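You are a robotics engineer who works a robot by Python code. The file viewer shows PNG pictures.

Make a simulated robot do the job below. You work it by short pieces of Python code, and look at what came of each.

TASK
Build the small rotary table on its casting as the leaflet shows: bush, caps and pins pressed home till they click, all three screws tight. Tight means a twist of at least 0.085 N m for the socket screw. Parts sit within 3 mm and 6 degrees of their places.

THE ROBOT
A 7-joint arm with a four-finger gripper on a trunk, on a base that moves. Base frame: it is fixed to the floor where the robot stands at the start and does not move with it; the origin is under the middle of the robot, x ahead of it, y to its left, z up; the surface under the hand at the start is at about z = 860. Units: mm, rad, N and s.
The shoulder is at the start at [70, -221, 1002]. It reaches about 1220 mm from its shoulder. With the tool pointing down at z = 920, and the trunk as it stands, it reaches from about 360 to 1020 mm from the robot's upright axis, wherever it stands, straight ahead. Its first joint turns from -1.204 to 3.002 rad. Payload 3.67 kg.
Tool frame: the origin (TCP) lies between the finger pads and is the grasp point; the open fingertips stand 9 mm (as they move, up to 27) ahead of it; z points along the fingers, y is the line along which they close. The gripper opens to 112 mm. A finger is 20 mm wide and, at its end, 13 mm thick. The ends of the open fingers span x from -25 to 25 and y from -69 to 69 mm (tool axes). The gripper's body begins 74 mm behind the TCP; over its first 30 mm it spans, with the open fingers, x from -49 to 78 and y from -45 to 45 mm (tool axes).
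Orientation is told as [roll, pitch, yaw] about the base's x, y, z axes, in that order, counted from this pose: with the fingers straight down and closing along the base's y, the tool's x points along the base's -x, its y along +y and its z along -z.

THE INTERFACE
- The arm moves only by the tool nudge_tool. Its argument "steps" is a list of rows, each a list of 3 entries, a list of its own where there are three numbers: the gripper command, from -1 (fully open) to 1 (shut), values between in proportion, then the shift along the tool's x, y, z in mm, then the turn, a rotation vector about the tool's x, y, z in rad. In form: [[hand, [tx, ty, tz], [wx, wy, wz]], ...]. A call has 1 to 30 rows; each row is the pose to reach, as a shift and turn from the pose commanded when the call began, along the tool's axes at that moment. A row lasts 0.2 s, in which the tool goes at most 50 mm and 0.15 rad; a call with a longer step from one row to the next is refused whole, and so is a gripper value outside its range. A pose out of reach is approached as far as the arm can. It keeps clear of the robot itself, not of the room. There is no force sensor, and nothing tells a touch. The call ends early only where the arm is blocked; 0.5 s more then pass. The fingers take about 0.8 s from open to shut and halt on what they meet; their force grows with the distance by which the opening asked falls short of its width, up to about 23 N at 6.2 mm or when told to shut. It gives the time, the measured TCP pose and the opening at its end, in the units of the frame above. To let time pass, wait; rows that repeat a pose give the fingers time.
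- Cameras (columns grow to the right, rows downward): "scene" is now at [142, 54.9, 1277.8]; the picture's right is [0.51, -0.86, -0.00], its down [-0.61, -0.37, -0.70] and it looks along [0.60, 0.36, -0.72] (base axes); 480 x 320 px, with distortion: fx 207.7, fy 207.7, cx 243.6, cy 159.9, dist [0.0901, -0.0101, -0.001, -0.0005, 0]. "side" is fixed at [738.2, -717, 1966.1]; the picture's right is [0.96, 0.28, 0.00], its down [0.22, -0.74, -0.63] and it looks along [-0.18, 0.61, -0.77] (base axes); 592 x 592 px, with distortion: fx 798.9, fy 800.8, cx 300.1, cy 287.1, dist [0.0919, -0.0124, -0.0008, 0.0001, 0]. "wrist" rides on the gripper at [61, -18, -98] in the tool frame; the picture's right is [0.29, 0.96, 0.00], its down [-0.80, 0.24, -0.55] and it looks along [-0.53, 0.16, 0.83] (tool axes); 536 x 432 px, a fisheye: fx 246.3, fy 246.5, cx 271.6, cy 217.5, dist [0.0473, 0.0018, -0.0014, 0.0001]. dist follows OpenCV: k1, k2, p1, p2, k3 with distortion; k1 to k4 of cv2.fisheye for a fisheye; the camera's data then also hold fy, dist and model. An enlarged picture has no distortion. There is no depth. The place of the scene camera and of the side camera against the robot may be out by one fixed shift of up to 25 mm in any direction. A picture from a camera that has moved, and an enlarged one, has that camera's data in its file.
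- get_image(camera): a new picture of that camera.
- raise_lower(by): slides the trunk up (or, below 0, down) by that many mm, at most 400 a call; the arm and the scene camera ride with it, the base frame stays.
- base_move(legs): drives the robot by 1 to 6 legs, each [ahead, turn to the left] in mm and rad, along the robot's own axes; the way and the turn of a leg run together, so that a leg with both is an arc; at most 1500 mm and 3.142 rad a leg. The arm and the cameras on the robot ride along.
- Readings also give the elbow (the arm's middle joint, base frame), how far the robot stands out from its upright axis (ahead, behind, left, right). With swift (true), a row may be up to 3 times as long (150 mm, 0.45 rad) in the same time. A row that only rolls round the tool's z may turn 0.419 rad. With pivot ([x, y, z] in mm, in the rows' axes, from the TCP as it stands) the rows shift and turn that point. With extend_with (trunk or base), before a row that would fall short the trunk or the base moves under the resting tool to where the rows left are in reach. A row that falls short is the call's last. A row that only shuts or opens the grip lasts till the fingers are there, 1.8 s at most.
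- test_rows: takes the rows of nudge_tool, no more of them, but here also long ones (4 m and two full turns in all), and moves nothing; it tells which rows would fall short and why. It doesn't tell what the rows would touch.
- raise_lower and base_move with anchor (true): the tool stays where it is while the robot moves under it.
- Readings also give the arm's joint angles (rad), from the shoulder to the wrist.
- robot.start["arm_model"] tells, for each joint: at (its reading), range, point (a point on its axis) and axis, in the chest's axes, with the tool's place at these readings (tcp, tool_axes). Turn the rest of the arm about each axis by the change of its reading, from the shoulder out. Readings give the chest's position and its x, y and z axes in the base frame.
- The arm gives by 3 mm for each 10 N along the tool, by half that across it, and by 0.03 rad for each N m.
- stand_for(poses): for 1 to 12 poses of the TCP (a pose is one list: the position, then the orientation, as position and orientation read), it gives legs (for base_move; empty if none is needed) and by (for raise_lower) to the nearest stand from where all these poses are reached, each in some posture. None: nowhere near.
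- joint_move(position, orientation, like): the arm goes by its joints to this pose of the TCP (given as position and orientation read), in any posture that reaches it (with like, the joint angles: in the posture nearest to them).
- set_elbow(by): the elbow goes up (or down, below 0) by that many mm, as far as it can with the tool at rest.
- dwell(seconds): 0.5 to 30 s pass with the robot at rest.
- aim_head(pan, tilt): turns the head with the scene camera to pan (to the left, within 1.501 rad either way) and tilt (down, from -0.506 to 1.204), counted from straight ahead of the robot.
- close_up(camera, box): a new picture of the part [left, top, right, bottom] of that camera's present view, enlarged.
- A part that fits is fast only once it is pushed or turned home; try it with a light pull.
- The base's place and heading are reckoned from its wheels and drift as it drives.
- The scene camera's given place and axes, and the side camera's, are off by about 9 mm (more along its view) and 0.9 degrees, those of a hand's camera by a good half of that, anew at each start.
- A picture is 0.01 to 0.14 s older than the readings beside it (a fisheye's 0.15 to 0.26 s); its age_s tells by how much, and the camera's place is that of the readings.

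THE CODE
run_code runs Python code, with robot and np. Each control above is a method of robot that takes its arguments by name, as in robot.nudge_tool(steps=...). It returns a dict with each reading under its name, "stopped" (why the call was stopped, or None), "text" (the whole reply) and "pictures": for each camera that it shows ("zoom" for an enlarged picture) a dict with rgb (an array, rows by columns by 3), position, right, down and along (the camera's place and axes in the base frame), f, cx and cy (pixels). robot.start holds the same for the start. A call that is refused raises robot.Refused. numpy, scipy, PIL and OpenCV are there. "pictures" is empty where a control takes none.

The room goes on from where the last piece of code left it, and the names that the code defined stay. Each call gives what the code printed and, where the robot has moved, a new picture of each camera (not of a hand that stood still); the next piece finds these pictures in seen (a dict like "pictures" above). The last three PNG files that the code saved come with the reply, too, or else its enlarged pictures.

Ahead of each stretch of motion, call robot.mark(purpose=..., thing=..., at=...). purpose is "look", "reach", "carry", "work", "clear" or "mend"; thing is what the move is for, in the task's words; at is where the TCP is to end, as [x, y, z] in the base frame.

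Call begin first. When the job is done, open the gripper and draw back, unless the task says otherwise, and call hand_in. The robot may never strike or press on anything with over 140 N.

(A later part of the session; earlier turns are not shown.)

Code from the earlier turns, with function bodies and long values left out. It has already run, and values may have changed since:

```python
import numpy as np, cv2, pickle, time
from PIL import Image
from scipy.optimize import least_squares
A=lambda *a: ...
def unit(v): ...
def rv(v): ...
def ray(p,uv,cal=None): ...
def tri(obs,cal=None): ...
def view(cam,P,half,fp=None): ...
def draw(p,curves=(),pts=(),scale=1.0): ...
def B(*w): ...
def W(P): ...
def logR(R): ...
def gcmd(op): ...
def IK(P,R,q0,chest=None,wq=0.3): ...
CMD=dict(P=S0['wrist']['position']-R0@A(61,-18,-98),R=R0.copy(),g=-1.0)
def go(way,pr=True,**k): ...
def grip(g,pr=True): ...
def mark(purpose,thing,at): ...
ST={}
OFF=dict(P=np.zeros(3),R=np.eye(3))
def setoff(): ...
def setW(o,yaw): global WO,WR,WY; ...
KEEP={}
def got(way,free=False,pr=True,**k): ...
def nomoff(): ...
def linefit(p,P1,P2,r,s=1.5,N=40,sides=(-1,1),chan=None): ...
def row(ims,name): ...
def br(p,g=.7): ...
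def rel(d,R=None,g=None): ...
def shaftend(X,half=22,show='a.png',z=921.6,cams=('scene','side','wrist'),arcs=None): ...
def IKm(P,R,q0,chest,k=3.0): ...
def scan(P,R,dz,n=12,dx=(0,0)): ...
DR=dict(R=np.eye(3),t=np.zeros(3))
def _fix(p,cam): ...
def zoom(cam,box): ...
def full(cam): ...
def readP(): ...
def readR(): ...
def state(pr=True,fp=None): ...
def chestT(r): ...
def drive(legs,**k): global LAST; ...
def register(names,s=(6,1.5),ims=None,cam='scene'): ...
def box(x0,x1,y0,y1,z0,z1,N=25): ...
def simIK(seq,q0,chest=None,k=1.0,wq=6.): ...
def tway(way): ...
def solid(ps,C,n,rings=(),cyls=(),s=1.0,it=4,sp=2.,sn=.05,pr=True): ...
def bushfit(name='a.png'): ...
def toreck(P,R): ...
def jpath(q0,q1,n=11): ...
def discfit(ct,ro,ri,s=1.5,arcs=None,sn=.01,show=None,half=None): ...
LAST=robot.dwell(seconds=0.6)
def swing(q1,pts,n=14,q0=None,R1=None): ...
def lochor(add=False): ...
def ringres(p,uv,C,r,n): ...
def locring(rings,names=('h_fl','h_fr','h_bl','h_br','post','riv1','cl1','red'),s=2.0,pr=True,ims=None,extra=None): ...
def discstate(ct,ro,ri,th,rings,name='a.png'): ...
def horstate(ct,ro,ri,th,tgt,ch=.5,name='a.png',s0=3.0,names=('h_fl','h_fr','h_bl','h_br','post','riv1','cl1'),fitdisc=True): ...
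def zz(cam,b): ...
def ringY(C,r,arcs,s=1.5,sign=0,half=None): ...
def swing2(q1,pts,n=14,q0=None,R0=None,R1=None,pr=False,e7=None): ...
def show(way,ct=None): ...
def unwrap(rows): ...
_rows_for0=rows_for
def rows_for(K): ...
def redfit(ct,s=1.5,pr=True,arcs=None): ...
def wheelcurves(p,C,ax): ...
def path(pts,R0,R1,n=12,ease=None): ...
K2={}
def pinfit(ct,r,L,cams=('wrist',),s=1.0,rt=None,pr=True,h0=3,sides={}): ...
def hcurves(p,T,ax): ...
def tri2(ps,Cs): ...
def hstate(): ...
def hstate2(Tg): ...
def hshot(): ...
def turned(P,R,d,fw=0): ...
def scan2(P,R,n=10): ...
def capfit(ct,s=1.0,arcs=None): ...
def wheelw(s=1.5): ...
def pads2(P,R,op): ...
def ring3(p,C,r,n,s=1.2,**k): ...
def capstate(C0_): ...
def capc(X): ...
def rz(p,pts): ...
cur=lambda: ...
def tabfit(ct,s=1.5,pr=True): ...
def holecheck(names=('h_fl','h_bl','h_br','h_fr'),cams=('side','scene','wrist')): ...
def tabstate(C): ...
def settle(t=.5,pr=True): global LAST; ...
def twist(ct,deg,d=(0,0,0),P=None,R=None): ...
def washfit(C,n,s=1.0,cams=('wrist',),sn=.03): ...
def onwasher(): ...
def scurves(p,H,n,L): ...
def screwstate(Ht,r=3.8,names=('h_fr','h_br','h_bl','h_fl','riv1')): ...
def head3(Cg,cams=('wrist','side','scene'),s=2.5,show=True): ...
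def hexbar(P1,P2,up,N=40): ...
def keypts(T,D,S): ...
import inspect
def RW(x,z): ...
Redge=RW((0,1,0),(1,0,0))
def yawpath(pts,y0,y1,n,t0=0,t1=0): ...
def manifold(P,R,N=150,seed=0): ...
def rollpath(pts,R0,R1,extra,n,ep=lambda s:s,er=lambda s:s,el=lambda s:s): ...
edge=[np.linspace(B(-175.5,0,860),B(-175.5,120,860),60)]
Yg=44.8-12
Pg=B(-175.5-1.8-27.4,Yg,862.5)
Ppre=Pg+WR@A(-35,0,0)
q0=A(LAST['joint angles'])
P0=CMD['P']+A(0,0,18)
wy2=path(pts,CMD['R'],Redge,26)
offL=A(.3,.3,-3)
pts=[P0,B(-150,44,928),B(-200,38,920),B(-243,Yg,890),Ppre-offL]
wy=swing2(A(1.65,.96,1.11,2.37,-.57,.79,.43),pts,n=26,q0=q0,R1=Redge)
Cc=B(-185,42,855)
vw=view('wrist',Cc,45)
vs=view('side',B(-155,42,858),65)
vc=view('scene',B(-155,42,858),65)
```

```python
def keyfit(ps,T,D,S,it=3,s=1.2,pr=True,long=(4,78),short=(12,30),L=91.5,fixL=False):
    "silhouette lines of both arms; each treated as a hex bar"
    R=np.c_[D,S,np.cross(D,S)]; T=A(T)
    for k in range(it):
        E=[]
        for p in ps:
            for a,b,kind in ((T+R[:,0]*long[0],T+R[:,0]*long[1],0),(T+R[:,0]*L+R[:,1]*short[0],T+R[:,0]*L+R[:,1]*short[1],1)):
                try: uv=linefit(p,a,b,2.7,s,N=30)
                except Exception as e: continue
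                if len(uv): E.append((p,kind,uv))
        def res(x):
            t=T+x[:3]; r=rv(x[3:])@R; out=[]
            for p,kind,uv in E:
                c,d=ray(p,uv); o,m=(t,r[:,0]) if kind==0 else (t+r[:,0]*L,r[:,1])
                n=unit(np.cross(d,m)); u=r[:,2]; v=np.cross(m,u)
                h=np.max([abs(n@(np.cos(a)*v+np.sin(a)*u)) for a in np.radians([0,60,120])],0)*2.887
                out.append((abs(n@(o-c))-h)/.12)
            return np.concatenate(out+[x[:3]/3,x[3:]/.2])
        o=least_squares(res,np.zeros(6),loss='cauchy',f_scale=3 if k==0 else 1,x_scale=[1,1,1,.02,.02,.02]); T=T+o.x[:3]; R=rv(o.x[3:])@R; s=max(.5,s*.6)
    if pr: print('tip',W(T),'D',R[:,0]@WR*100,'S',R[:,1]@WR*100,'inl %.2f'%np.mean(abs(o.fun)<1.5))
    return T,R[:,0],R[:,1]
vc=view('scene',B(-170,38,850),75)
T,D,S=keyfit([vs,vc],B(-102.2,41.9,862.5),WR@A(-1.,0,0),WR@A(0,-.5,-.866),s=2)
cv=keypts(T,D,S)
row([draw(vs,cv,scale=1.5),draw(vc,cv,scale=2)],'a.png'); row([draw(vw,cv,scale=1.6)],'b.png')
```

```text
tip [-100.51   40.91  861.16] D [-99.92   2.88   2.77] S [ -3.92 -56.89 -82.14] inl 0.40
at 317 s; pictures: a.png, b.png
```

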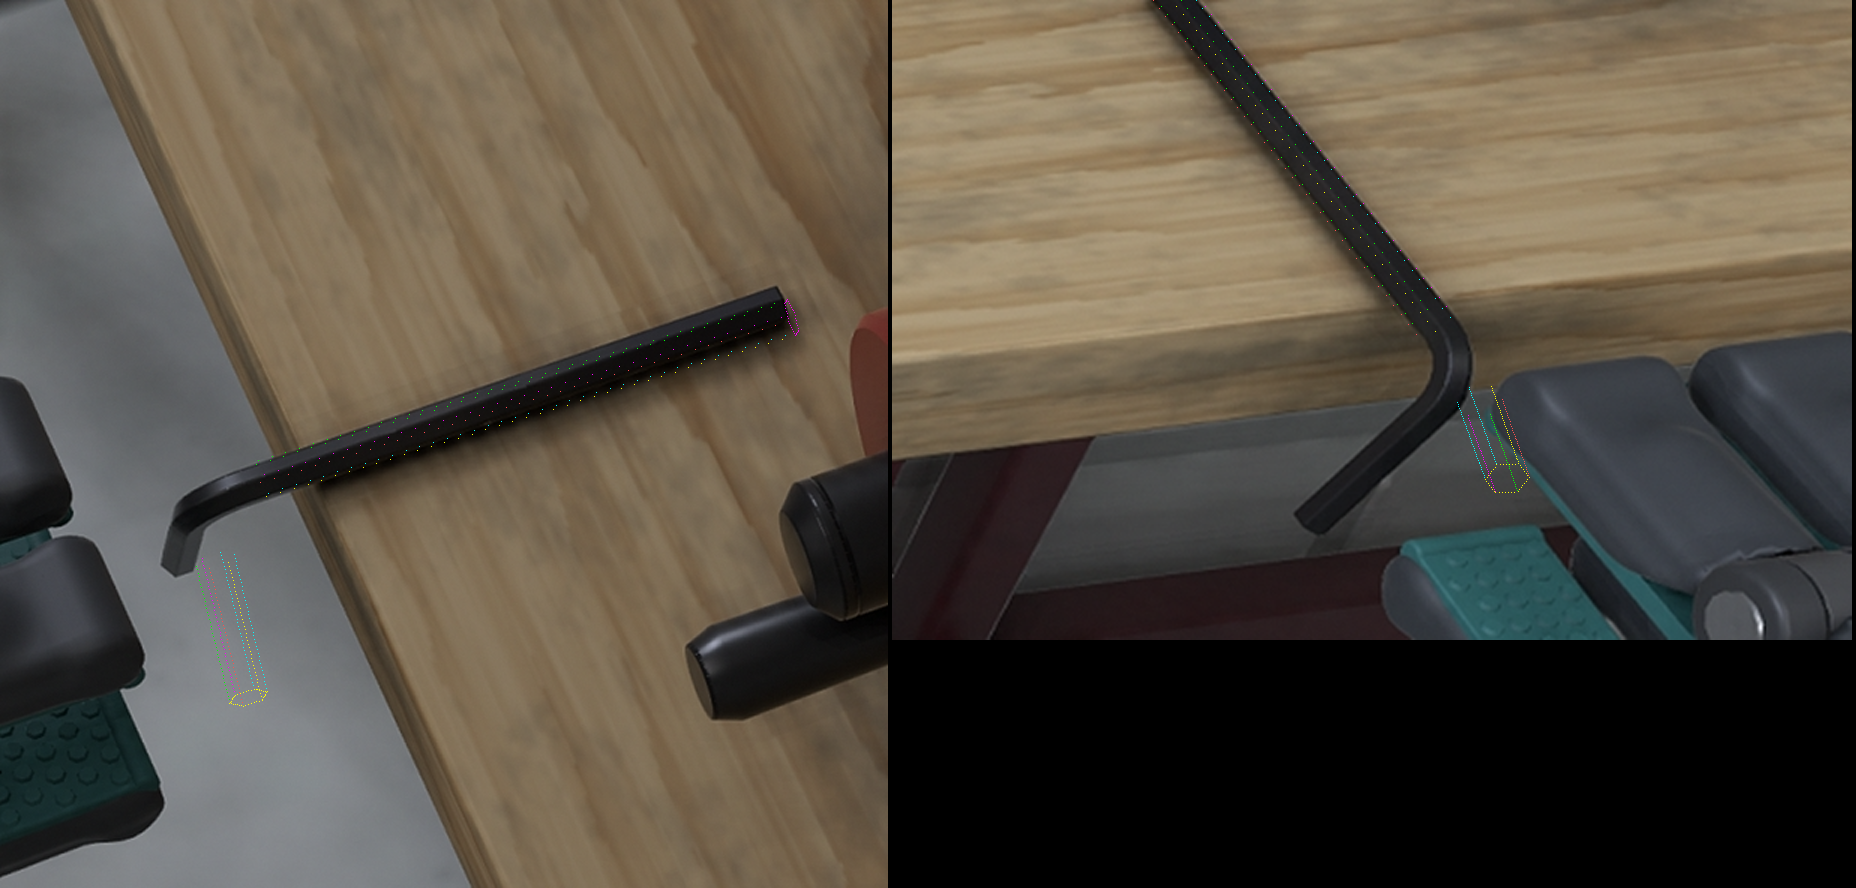

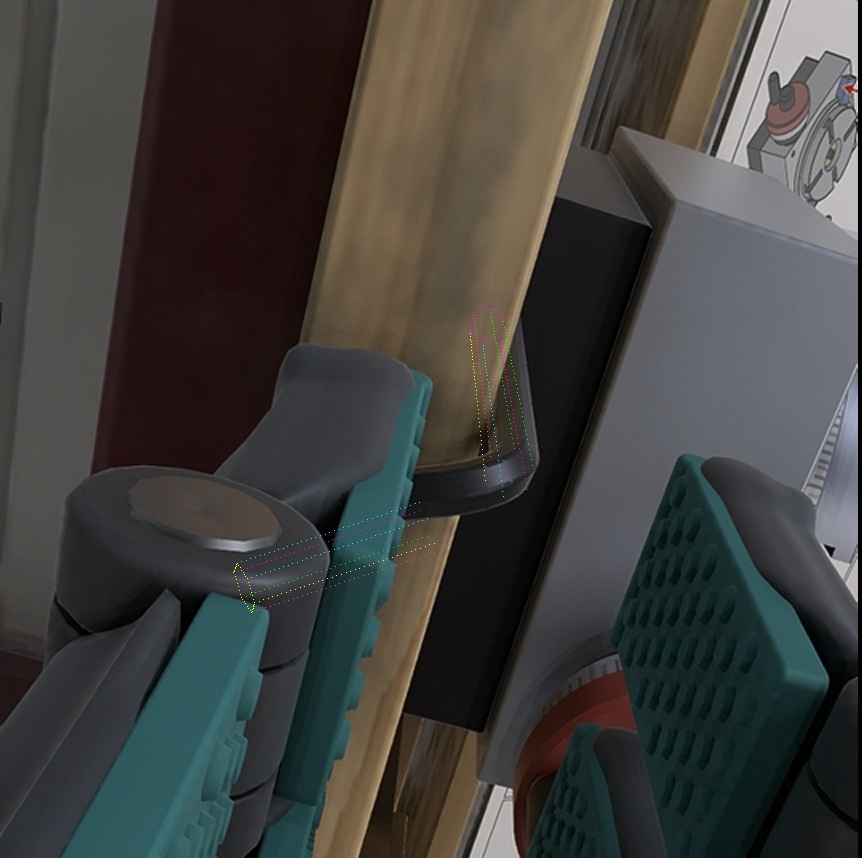

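```python
Es=tri([(vs,A(179,568)/1.5),(vc,A(1311-892,523)/2)]); Es=Es[0] if isinstance(Es,tuple) else Es; print(W(Es))
D=WR@A(-1.,0,0); T=B(-102.2,42.5,862.5); S=Es-T; S=unit(S-D*(S@D)); print(S@WR)
T,D,S=keyfit([vs,vc],T,D,S,s=1.2)
cv=keypts(T,D,S)
row([draw(vs,cv,scale=1.5),draw(vc,cv,scale=2)],'a.png'); row([draw(vw,cv,scale=1.6)],'b.png')
```

```text
[-193.45   54.66  831.86]
[-0.    0.37 -0.93]
tip [-101.77   42.57  862.81] D [-100.      0.52    0.52] S [ -0.28  38.22 -92.41] inl 0.94
at 317 s; pictures: a.png, b.png
```

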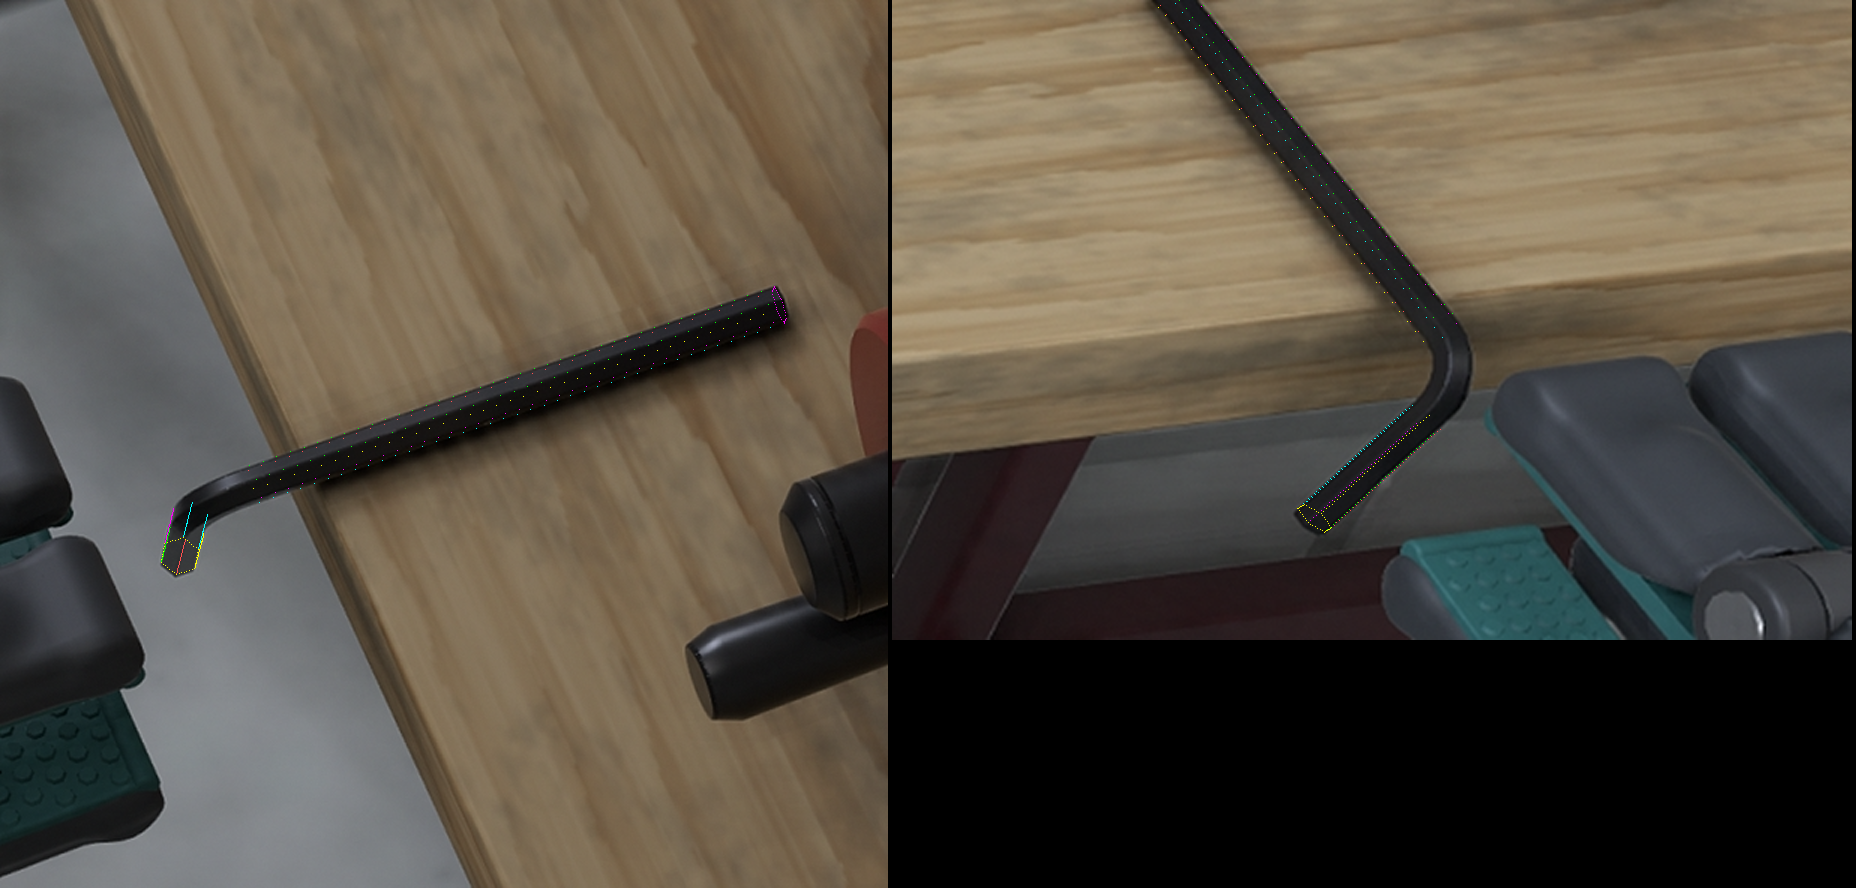

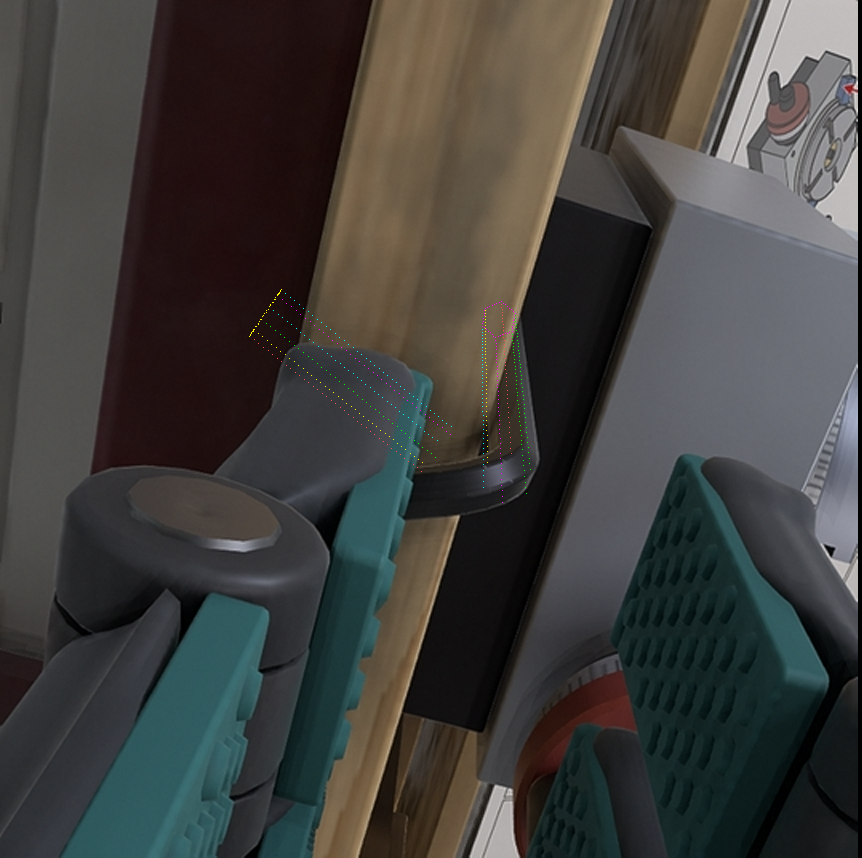

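```python
ims=[]
for k in range(8):
    v=view('scene',B(-185,42,848),38); ims.append(v['rgb'])
Image.fromarray(np.vstack([np.hstack(ims[:4]),np.hstack(ims[4:])])).save('a.png')
```

```text
at 317 s; pictures: a.png
```

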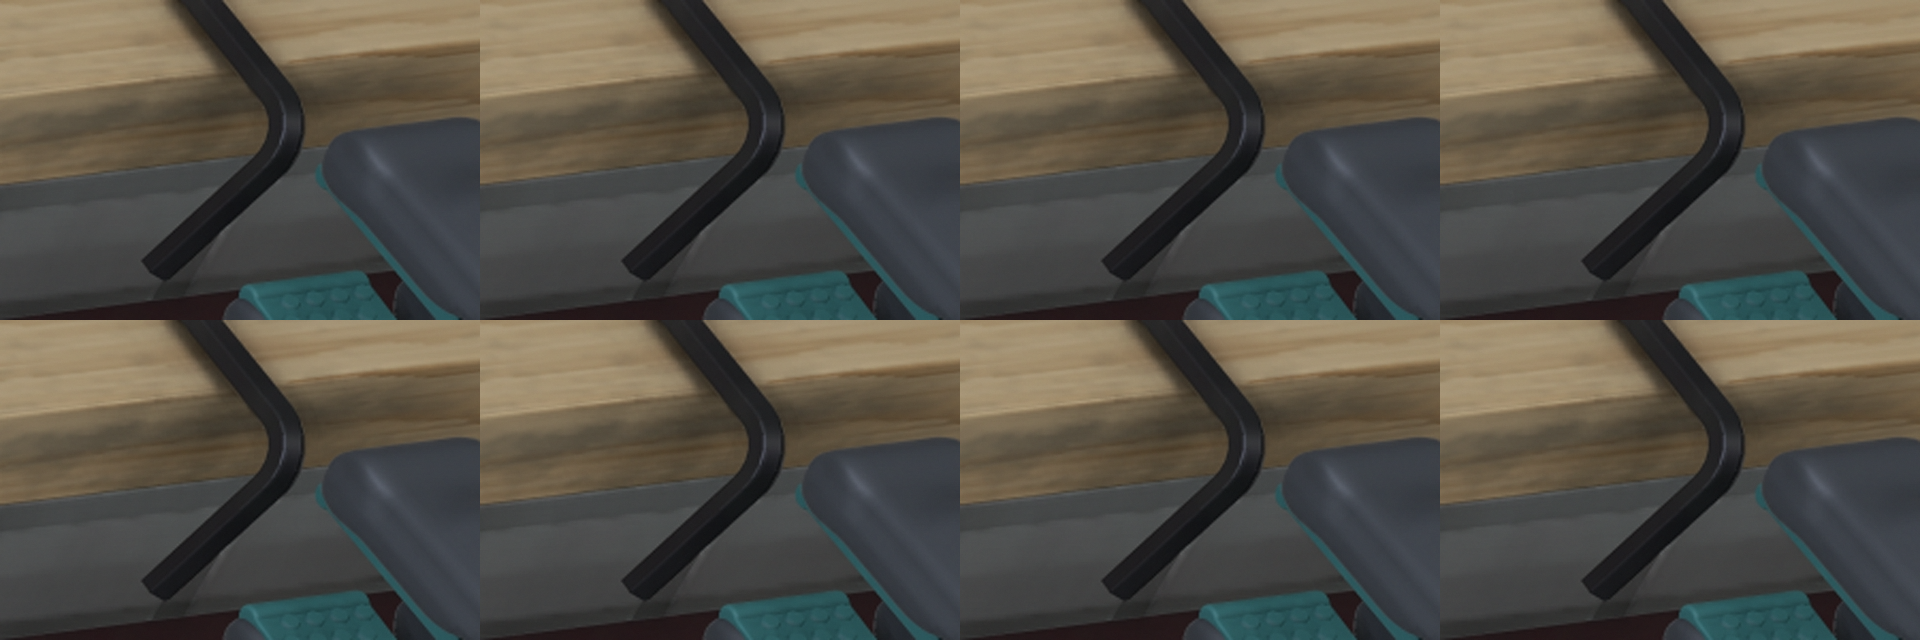

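```python
def keylook():
    global vs,vc,vw
    vs=view('side',B(-155,42,858),65); vc=view('scene',B(-170,38,850),75); vw=view('wrist',B(-185,42,850),45)
LAST=robot.dwell(seconds=3); keylook()
row([vw['rgb'],vs['rgb'],vc['rgb']],'a.png')
LAST=robot.dwell(seconds=.6); keylook()
row([vw['rgb'],vs['rgb'],vc['rgb']],'b.png')
```

```text
at 324 s; pictures: scene, wrist, side, a.png, b.png
```

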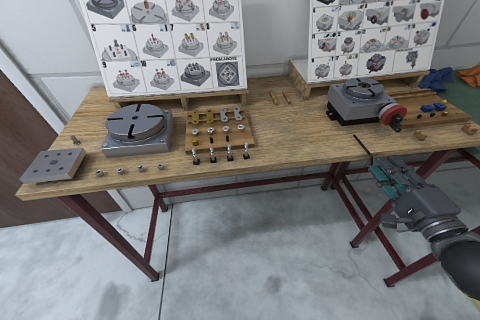

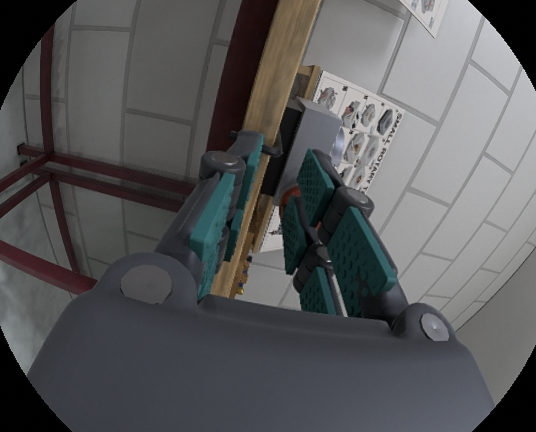

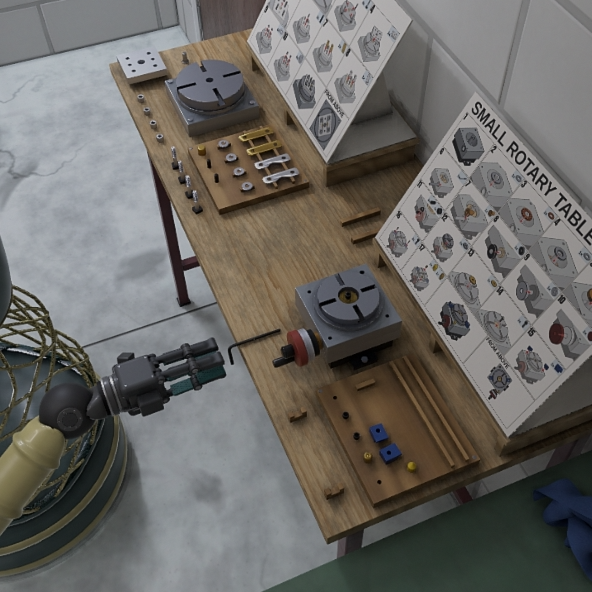

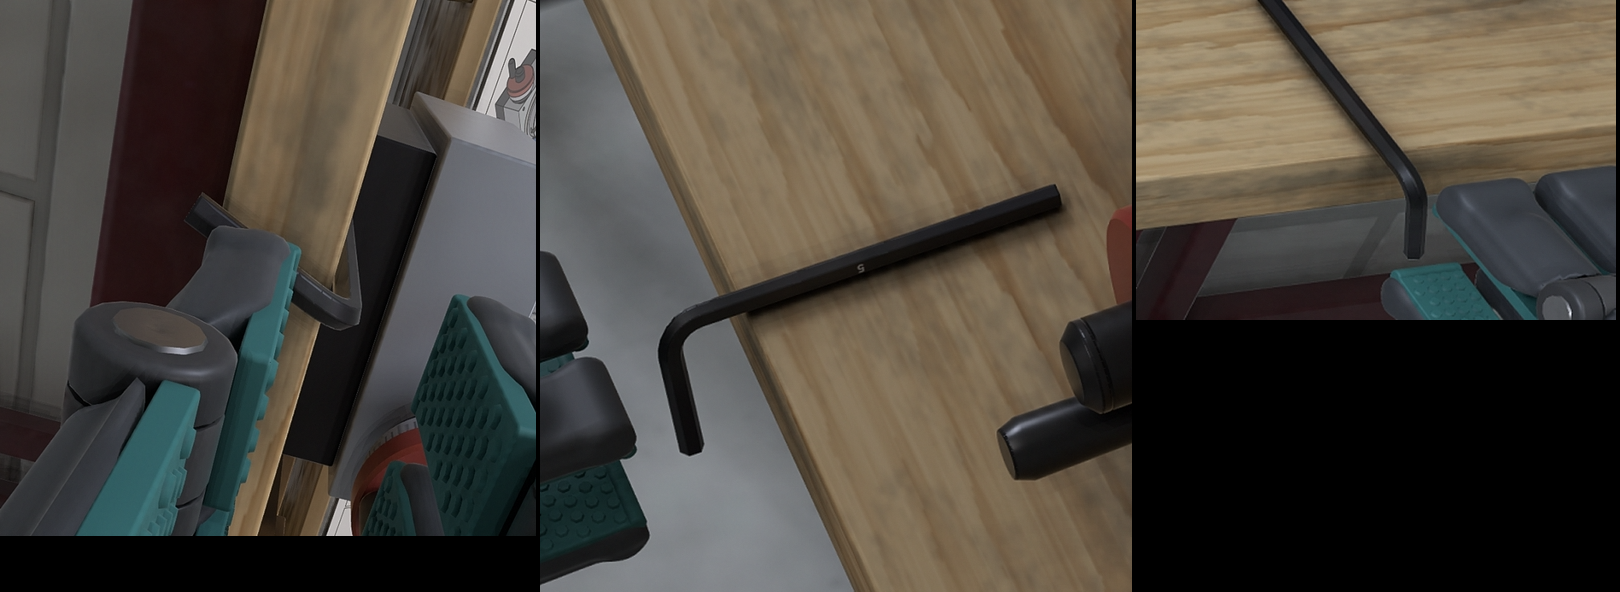

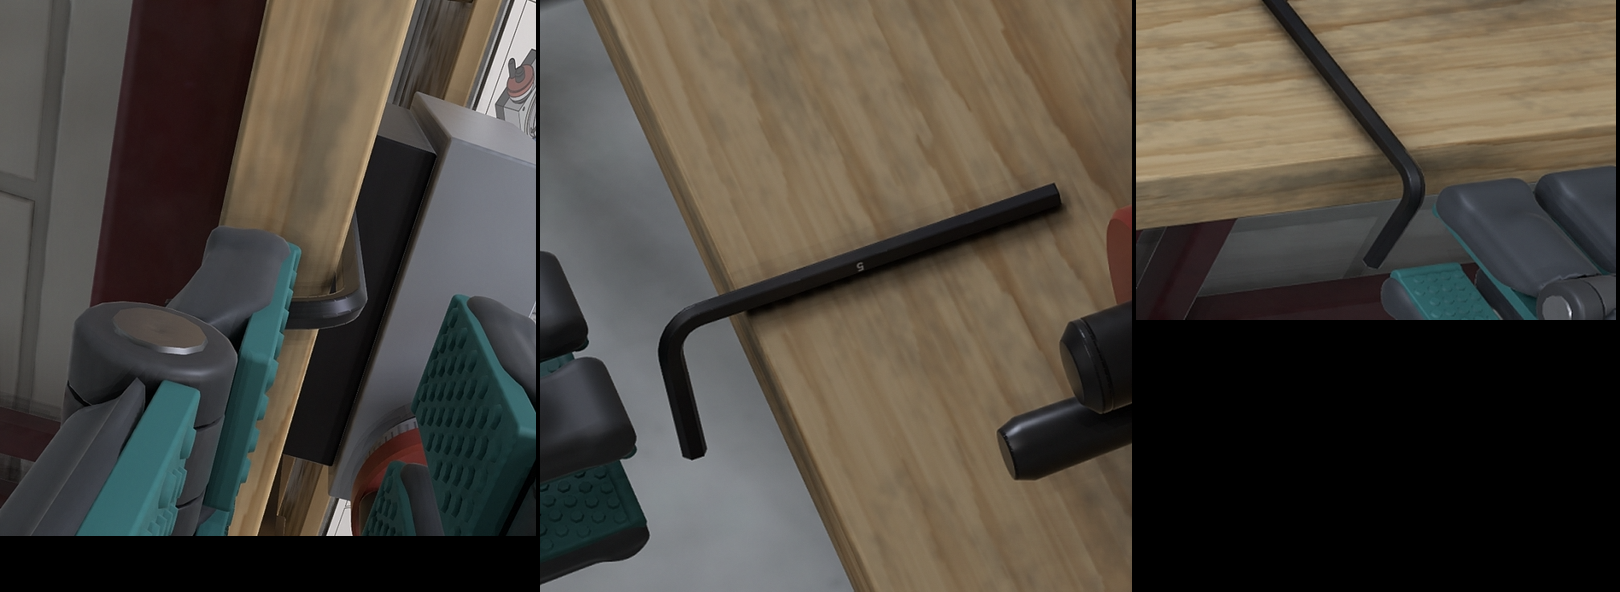

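```python
a=zoom('side',[420,215,520,315]); b=zoom('side',[370,225,470,325]); c=zoom('side',[470,270,570,370])
row([a['rgb'],b['rgb'],c['rgb']],'a.png')
print([k for k in KEEP], [k for k in K2])
```

```text
['above', 'cl', 'pins', 'gold', 's1', 's2', 's3', 'bush', 'red', 'black', 'dial', 'cl_b', 'handle', 'ptr', 'oil'] ['s1', 's2', 's3', 'gold', 'ptr', 'key', 'oil']
at 324 s; pictures: a.png
```

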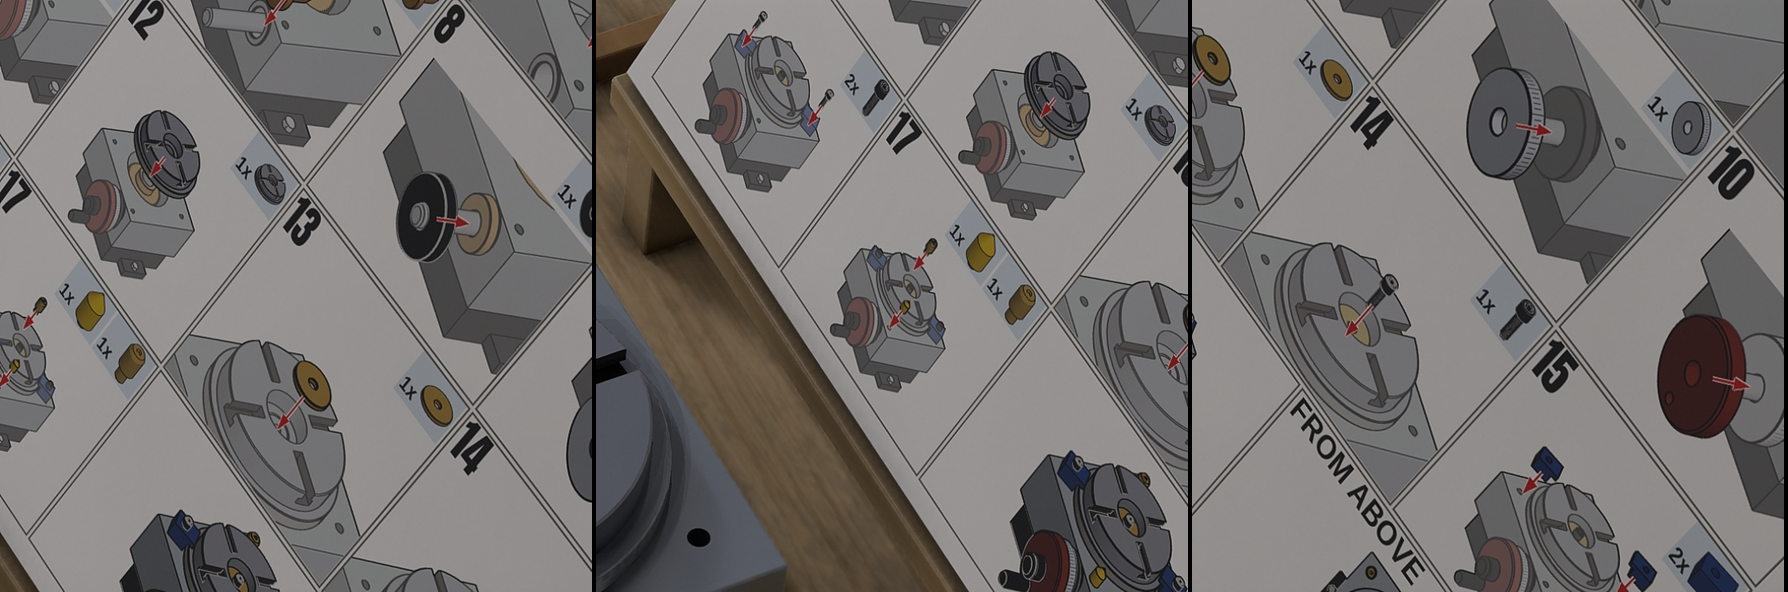

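```python
Rup=RW((0,0,1),(1,0,0))
Pg=B(-175.5-1.8-27.4,43.5,850.9)
R0=CMD['R'].copy()
wy=[(CMD['P'],R0@rv([0,0,-1.5*np.pi*k/6])) for k in range(1,7)]
print(np.degrees(logR(wy[-1][1].T@Rup)))
print(tway(wy+[(Pg-A(2.5,.4,-2.2)+WR@A(-25,0,0),Rup),(Pg-A(2.5,.4,-2.2),Rup)]))
mark('mend','hex key',Pg)
go([(P,R,gcmd(30)) for P,R in wy],w=.36); settle()
keylook(); row([vw['rgb'],vs['rgb'],vc['rgb']],'a.png')
```

```text
[-0.  0. -0.]
every row is in reach
TCP W [-239.49   34.28  863.39] true-cmd [ 0.63  1.52 -2.11] read-cmd [ 1.54  0.46 -3.14] mrad [2.27 8.51 5.88] open 29.5 q [ 0.38  0.8   2.56  2.43 -2.85 -0.61 -2.5 ] t 327.8
TCP W [-239.51   34.31  863.25] true-cmd [ 0.61  1.55 -2.25] read-cmd [ 1.54  0.46 -3.04] mrad [2.98 8.76 5.78] open 29.5 q [ 0.38  0.8   2.56  2.43 -2.85 -0.61 -2.5 ] t 328.8
at 331 s; pictures: scene, wrist, side, a.png
```

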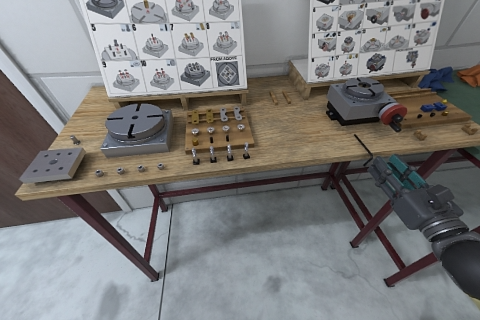

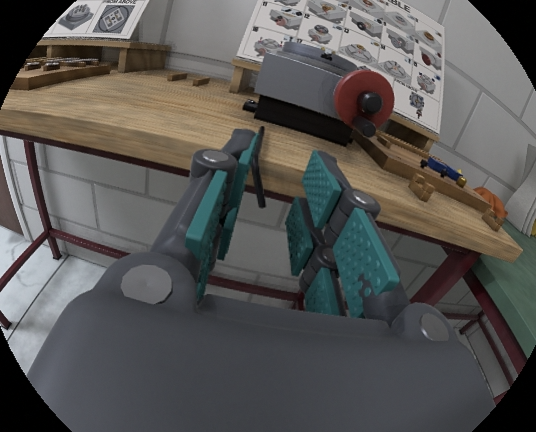

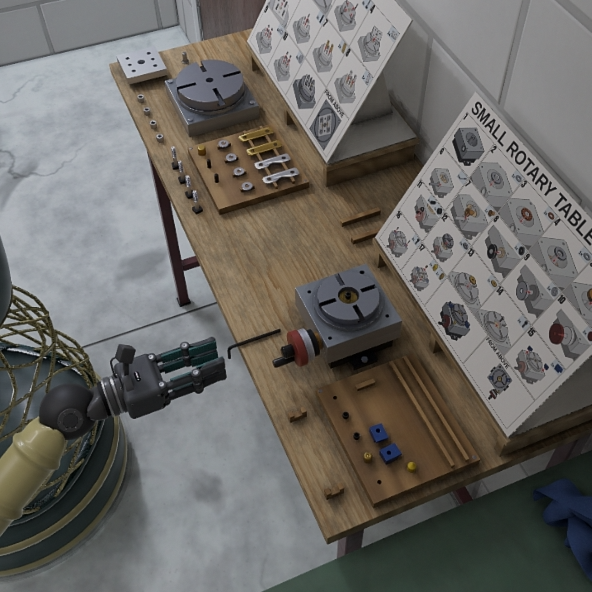

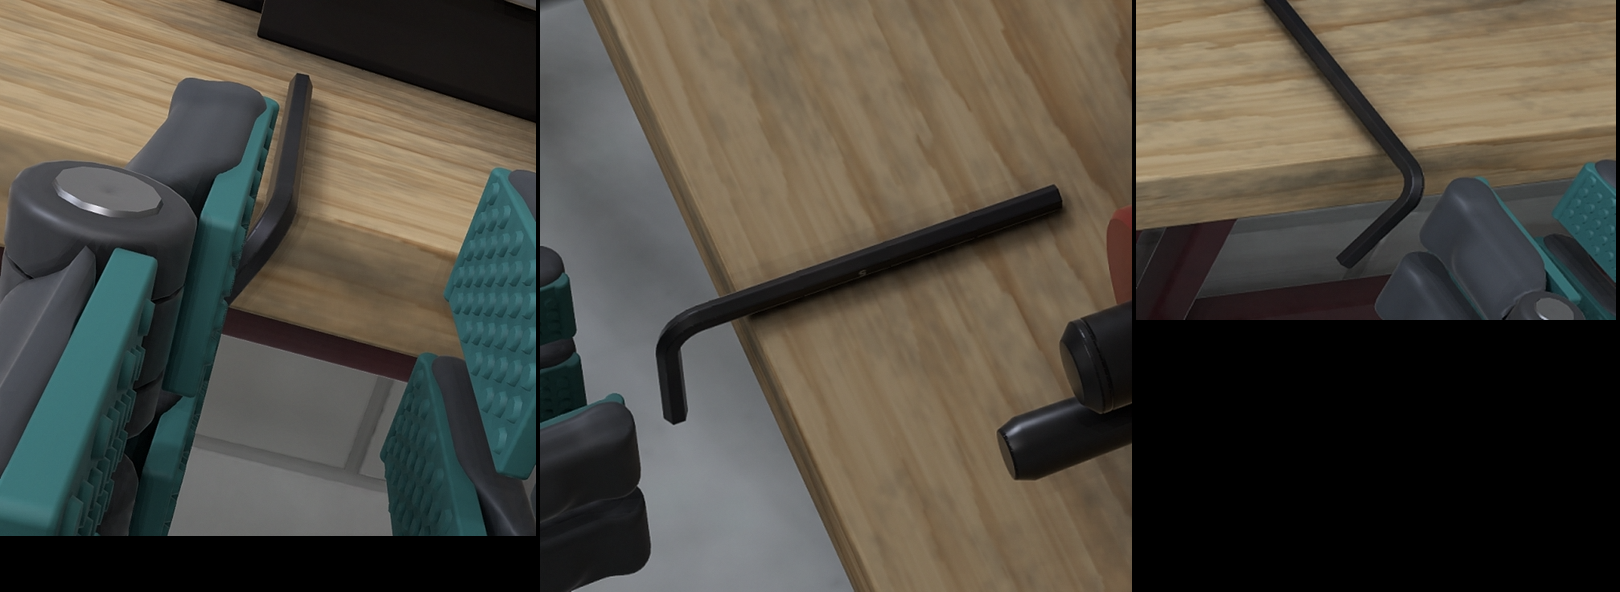

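```python
LAST=robot.dwell(seconds=16); state(); keylook()
T,D,S=keyfit([vs,vc],B(-102.2,43.8,862.8),WR@A(-1.,0,0),A(0,0,-1.),s=1.5)
cv=keypts(T,D,S)+edge
row([draw(vw,cv),draw(vs,cv),draw(vc,cv,scale=1.6)],'a.png')
```

```text
TCP W [-239.43   34.25  863.25] true-cmd [ 0.69  1.49 -2.25] read-cmd [ 1.54  0.46 -2.94] mrad [2.95 8.73 5.81] open 29.5 q [ 0.38  0.8   2.56  2.43 -2.85 -0.61 -2.5 ] t 350.7
tip [-103.23   43.9   861.44] D [-100.      0.5     0.39] S [ -0.38   2.42 -99.97] inl 0.70
at 353 s; pictures: scene, wrist, side, a.png
```

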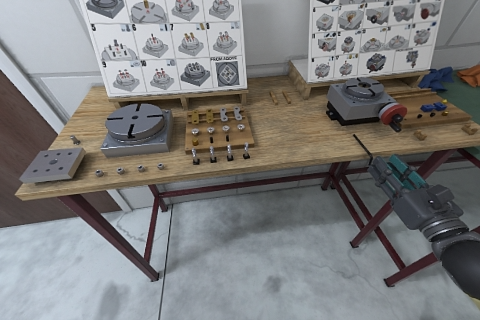

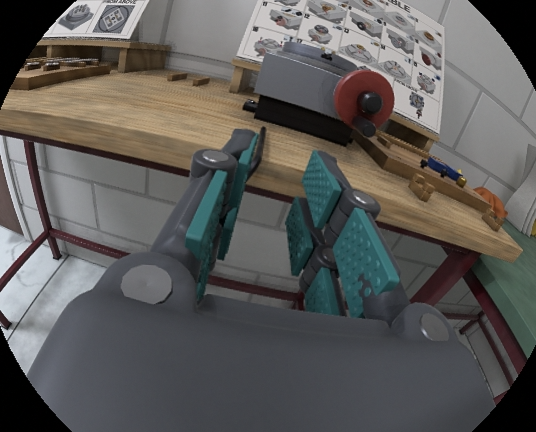

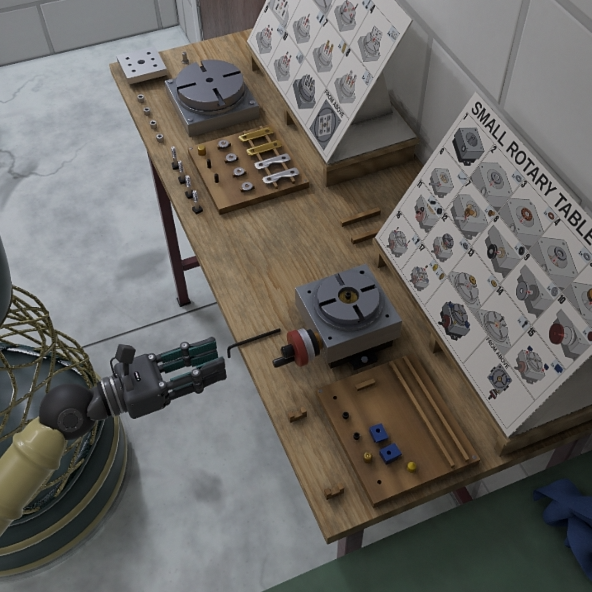

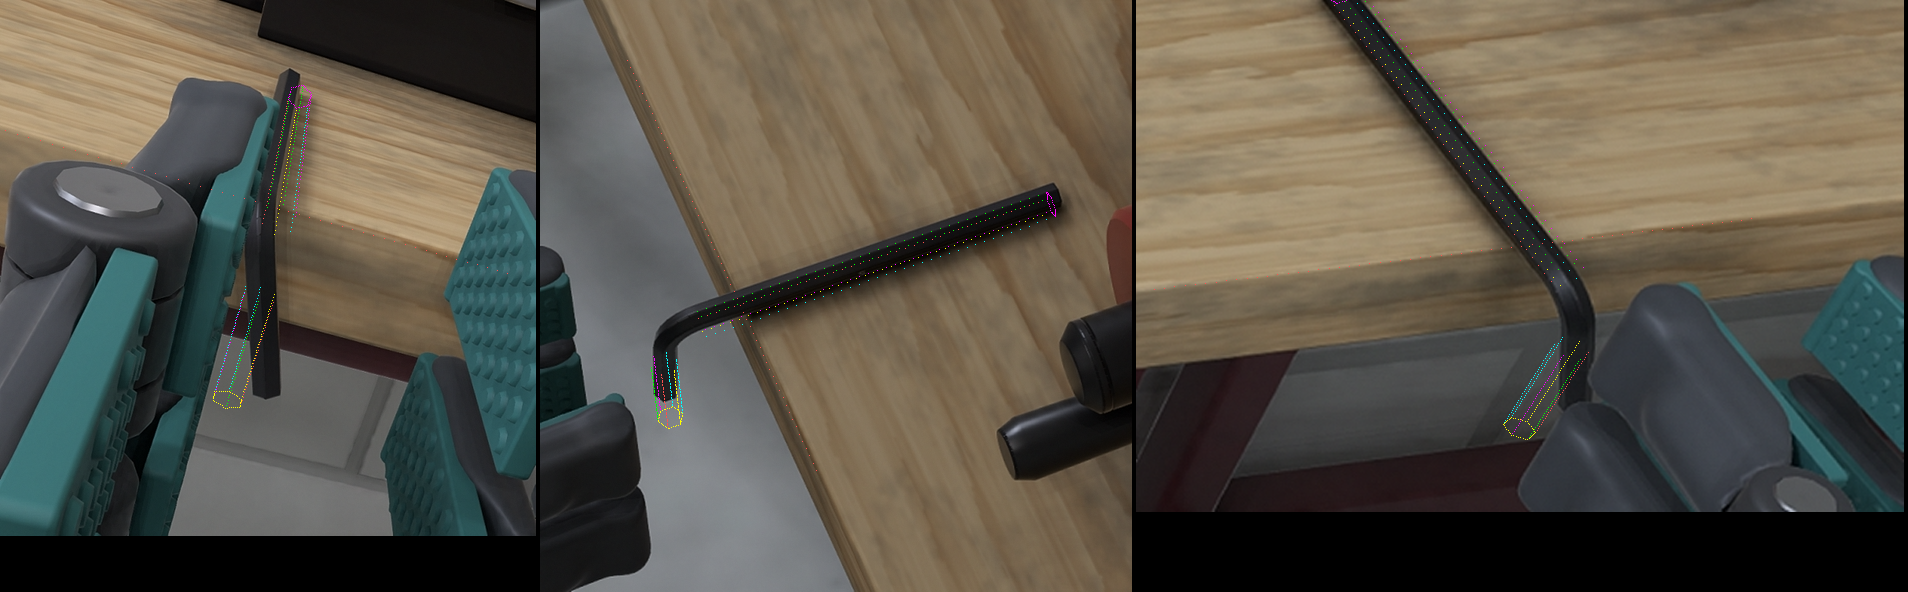

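```python
setoff(); print(OFF)
Pg=B(-175.5-1.8-27.5,44.2,850.9); mark('mend','hex key',Pg)
got([(Pg+WR@A(-27,-1,1.5),Rup,gcmd(48)),(Pg+WR@A(-20,0,0),Rup,gcmd(48)),(Pg,Rup,gcmd(48))],v=5); settle()
keylook(); cv=pads2(ST['P'],ST['R'],48)+edge
row([draw(vw,cv),draw(vs,cv),draw(vc,cv,scale=1.6)],'a.png')
```

```text
{'P': array([-0.41,  1.59, -2.25]), 'R': array([[ 1.  , -0.01,  0.01],
       [ 0.01,  1.  ,  0.  ],
       [-0.01, -0.  ,  1.  ]])}
TCP W [-206.23   44.55  849.71] true-cmd [-0.74  1.85 -3.44] read-cmd [ 0.87  0.26 -2.09] mrad [-1.39 11.08  3.87] open 48.0 q [ 0.37  0.67  2.56  2.37 -2.85 -0.64 -2.62] t 356.2
TCP W [-206.23   44.55  849.61] true-cmd [-0.74  1.84 -3.54] read-cmd [ 0.87  0.26 -2.19] mrad [-1.38 11.12  3.78] open 48.0 q [ 0.37  0.67  2.56  2.37 -2.85 -0.64 -2.62] t 357.2
at 360 s; pictures: scene, wrist, side, a.png
```

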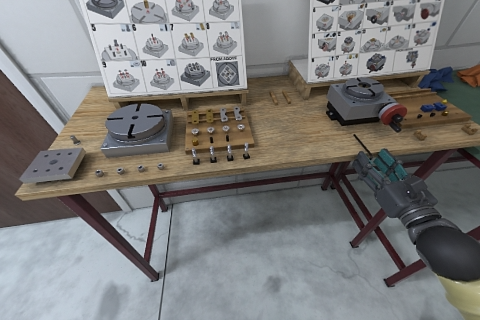

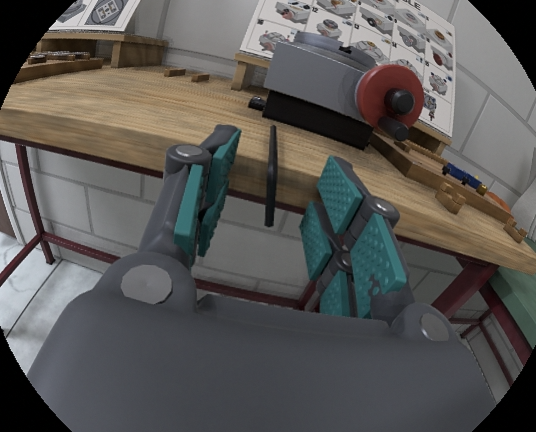

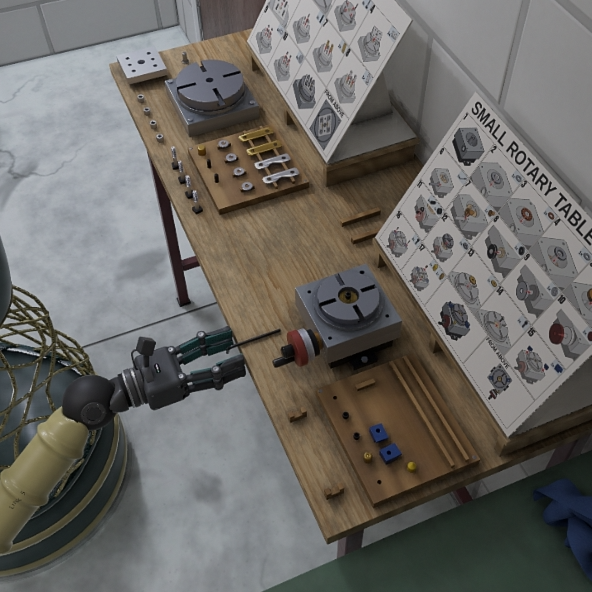

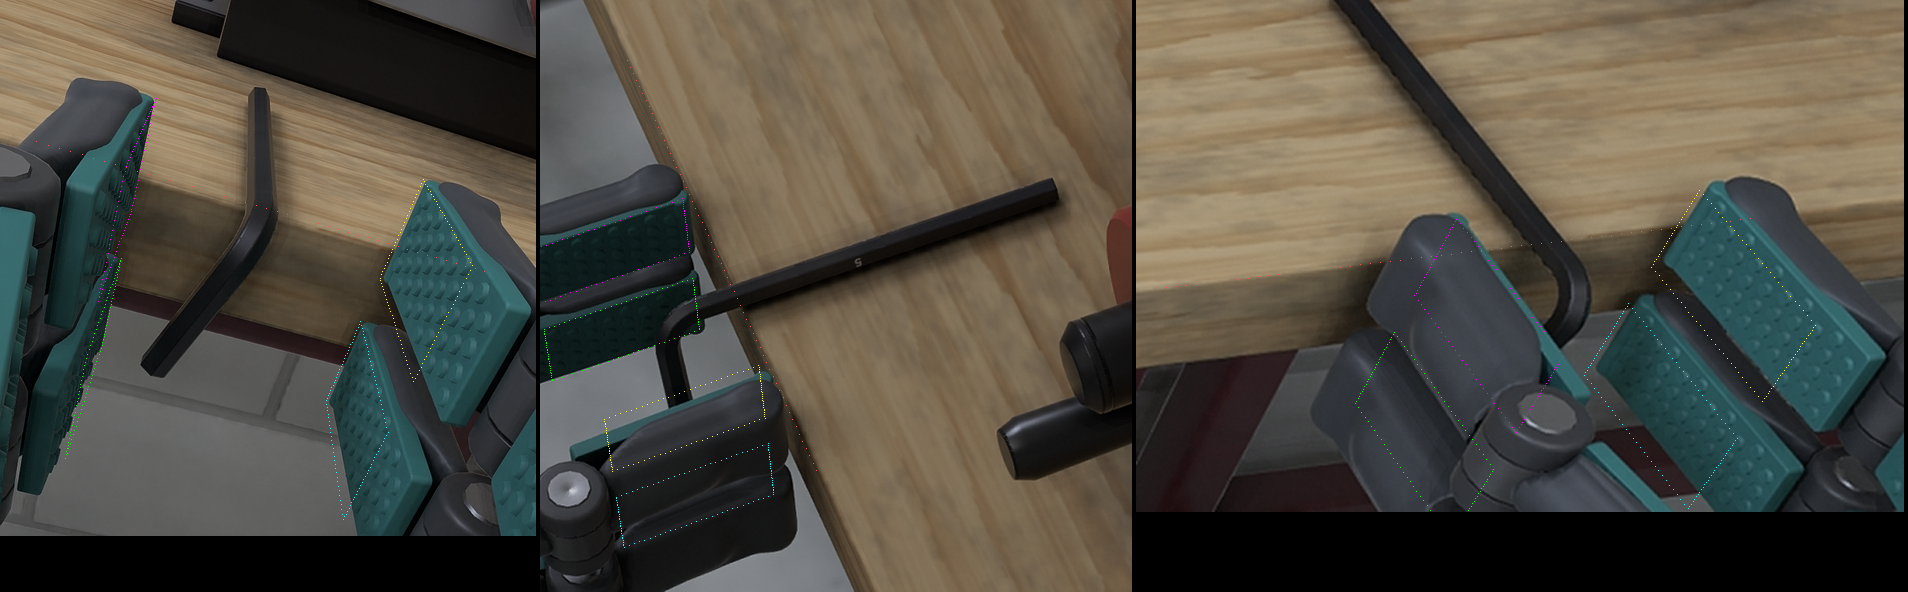

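```python
P1=CMD['P']+WR@A(1.0,-.3,.8); R=CMD['R']
K=[(CMD['P']+(P1-CMD['P'])*min(1,(i+1)/4),R,g) for i,g in enumerate([gcmd(40),gcmd(33),gcmd(26),gcmd(20),gcmd(14),gcmd(9),1,1,1])]
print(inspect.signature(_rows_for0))
LAST=robot.nudge_tool(steps=rows_for(K)); CMD.update(P=P1,R=R,g=1); settle()
keylook(); row([vw['rgb'],vs['rgb'],vc['rgb']],'a.png')
```

```text
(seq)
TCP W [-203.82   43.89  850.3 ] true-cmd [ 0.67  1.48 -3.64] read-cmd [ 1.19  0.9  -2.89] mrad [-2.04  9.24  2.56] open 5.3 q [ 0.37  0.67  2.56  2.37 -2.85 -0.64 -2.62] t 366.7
at 367 s; pictures: scene, wrist, side, a.png
```

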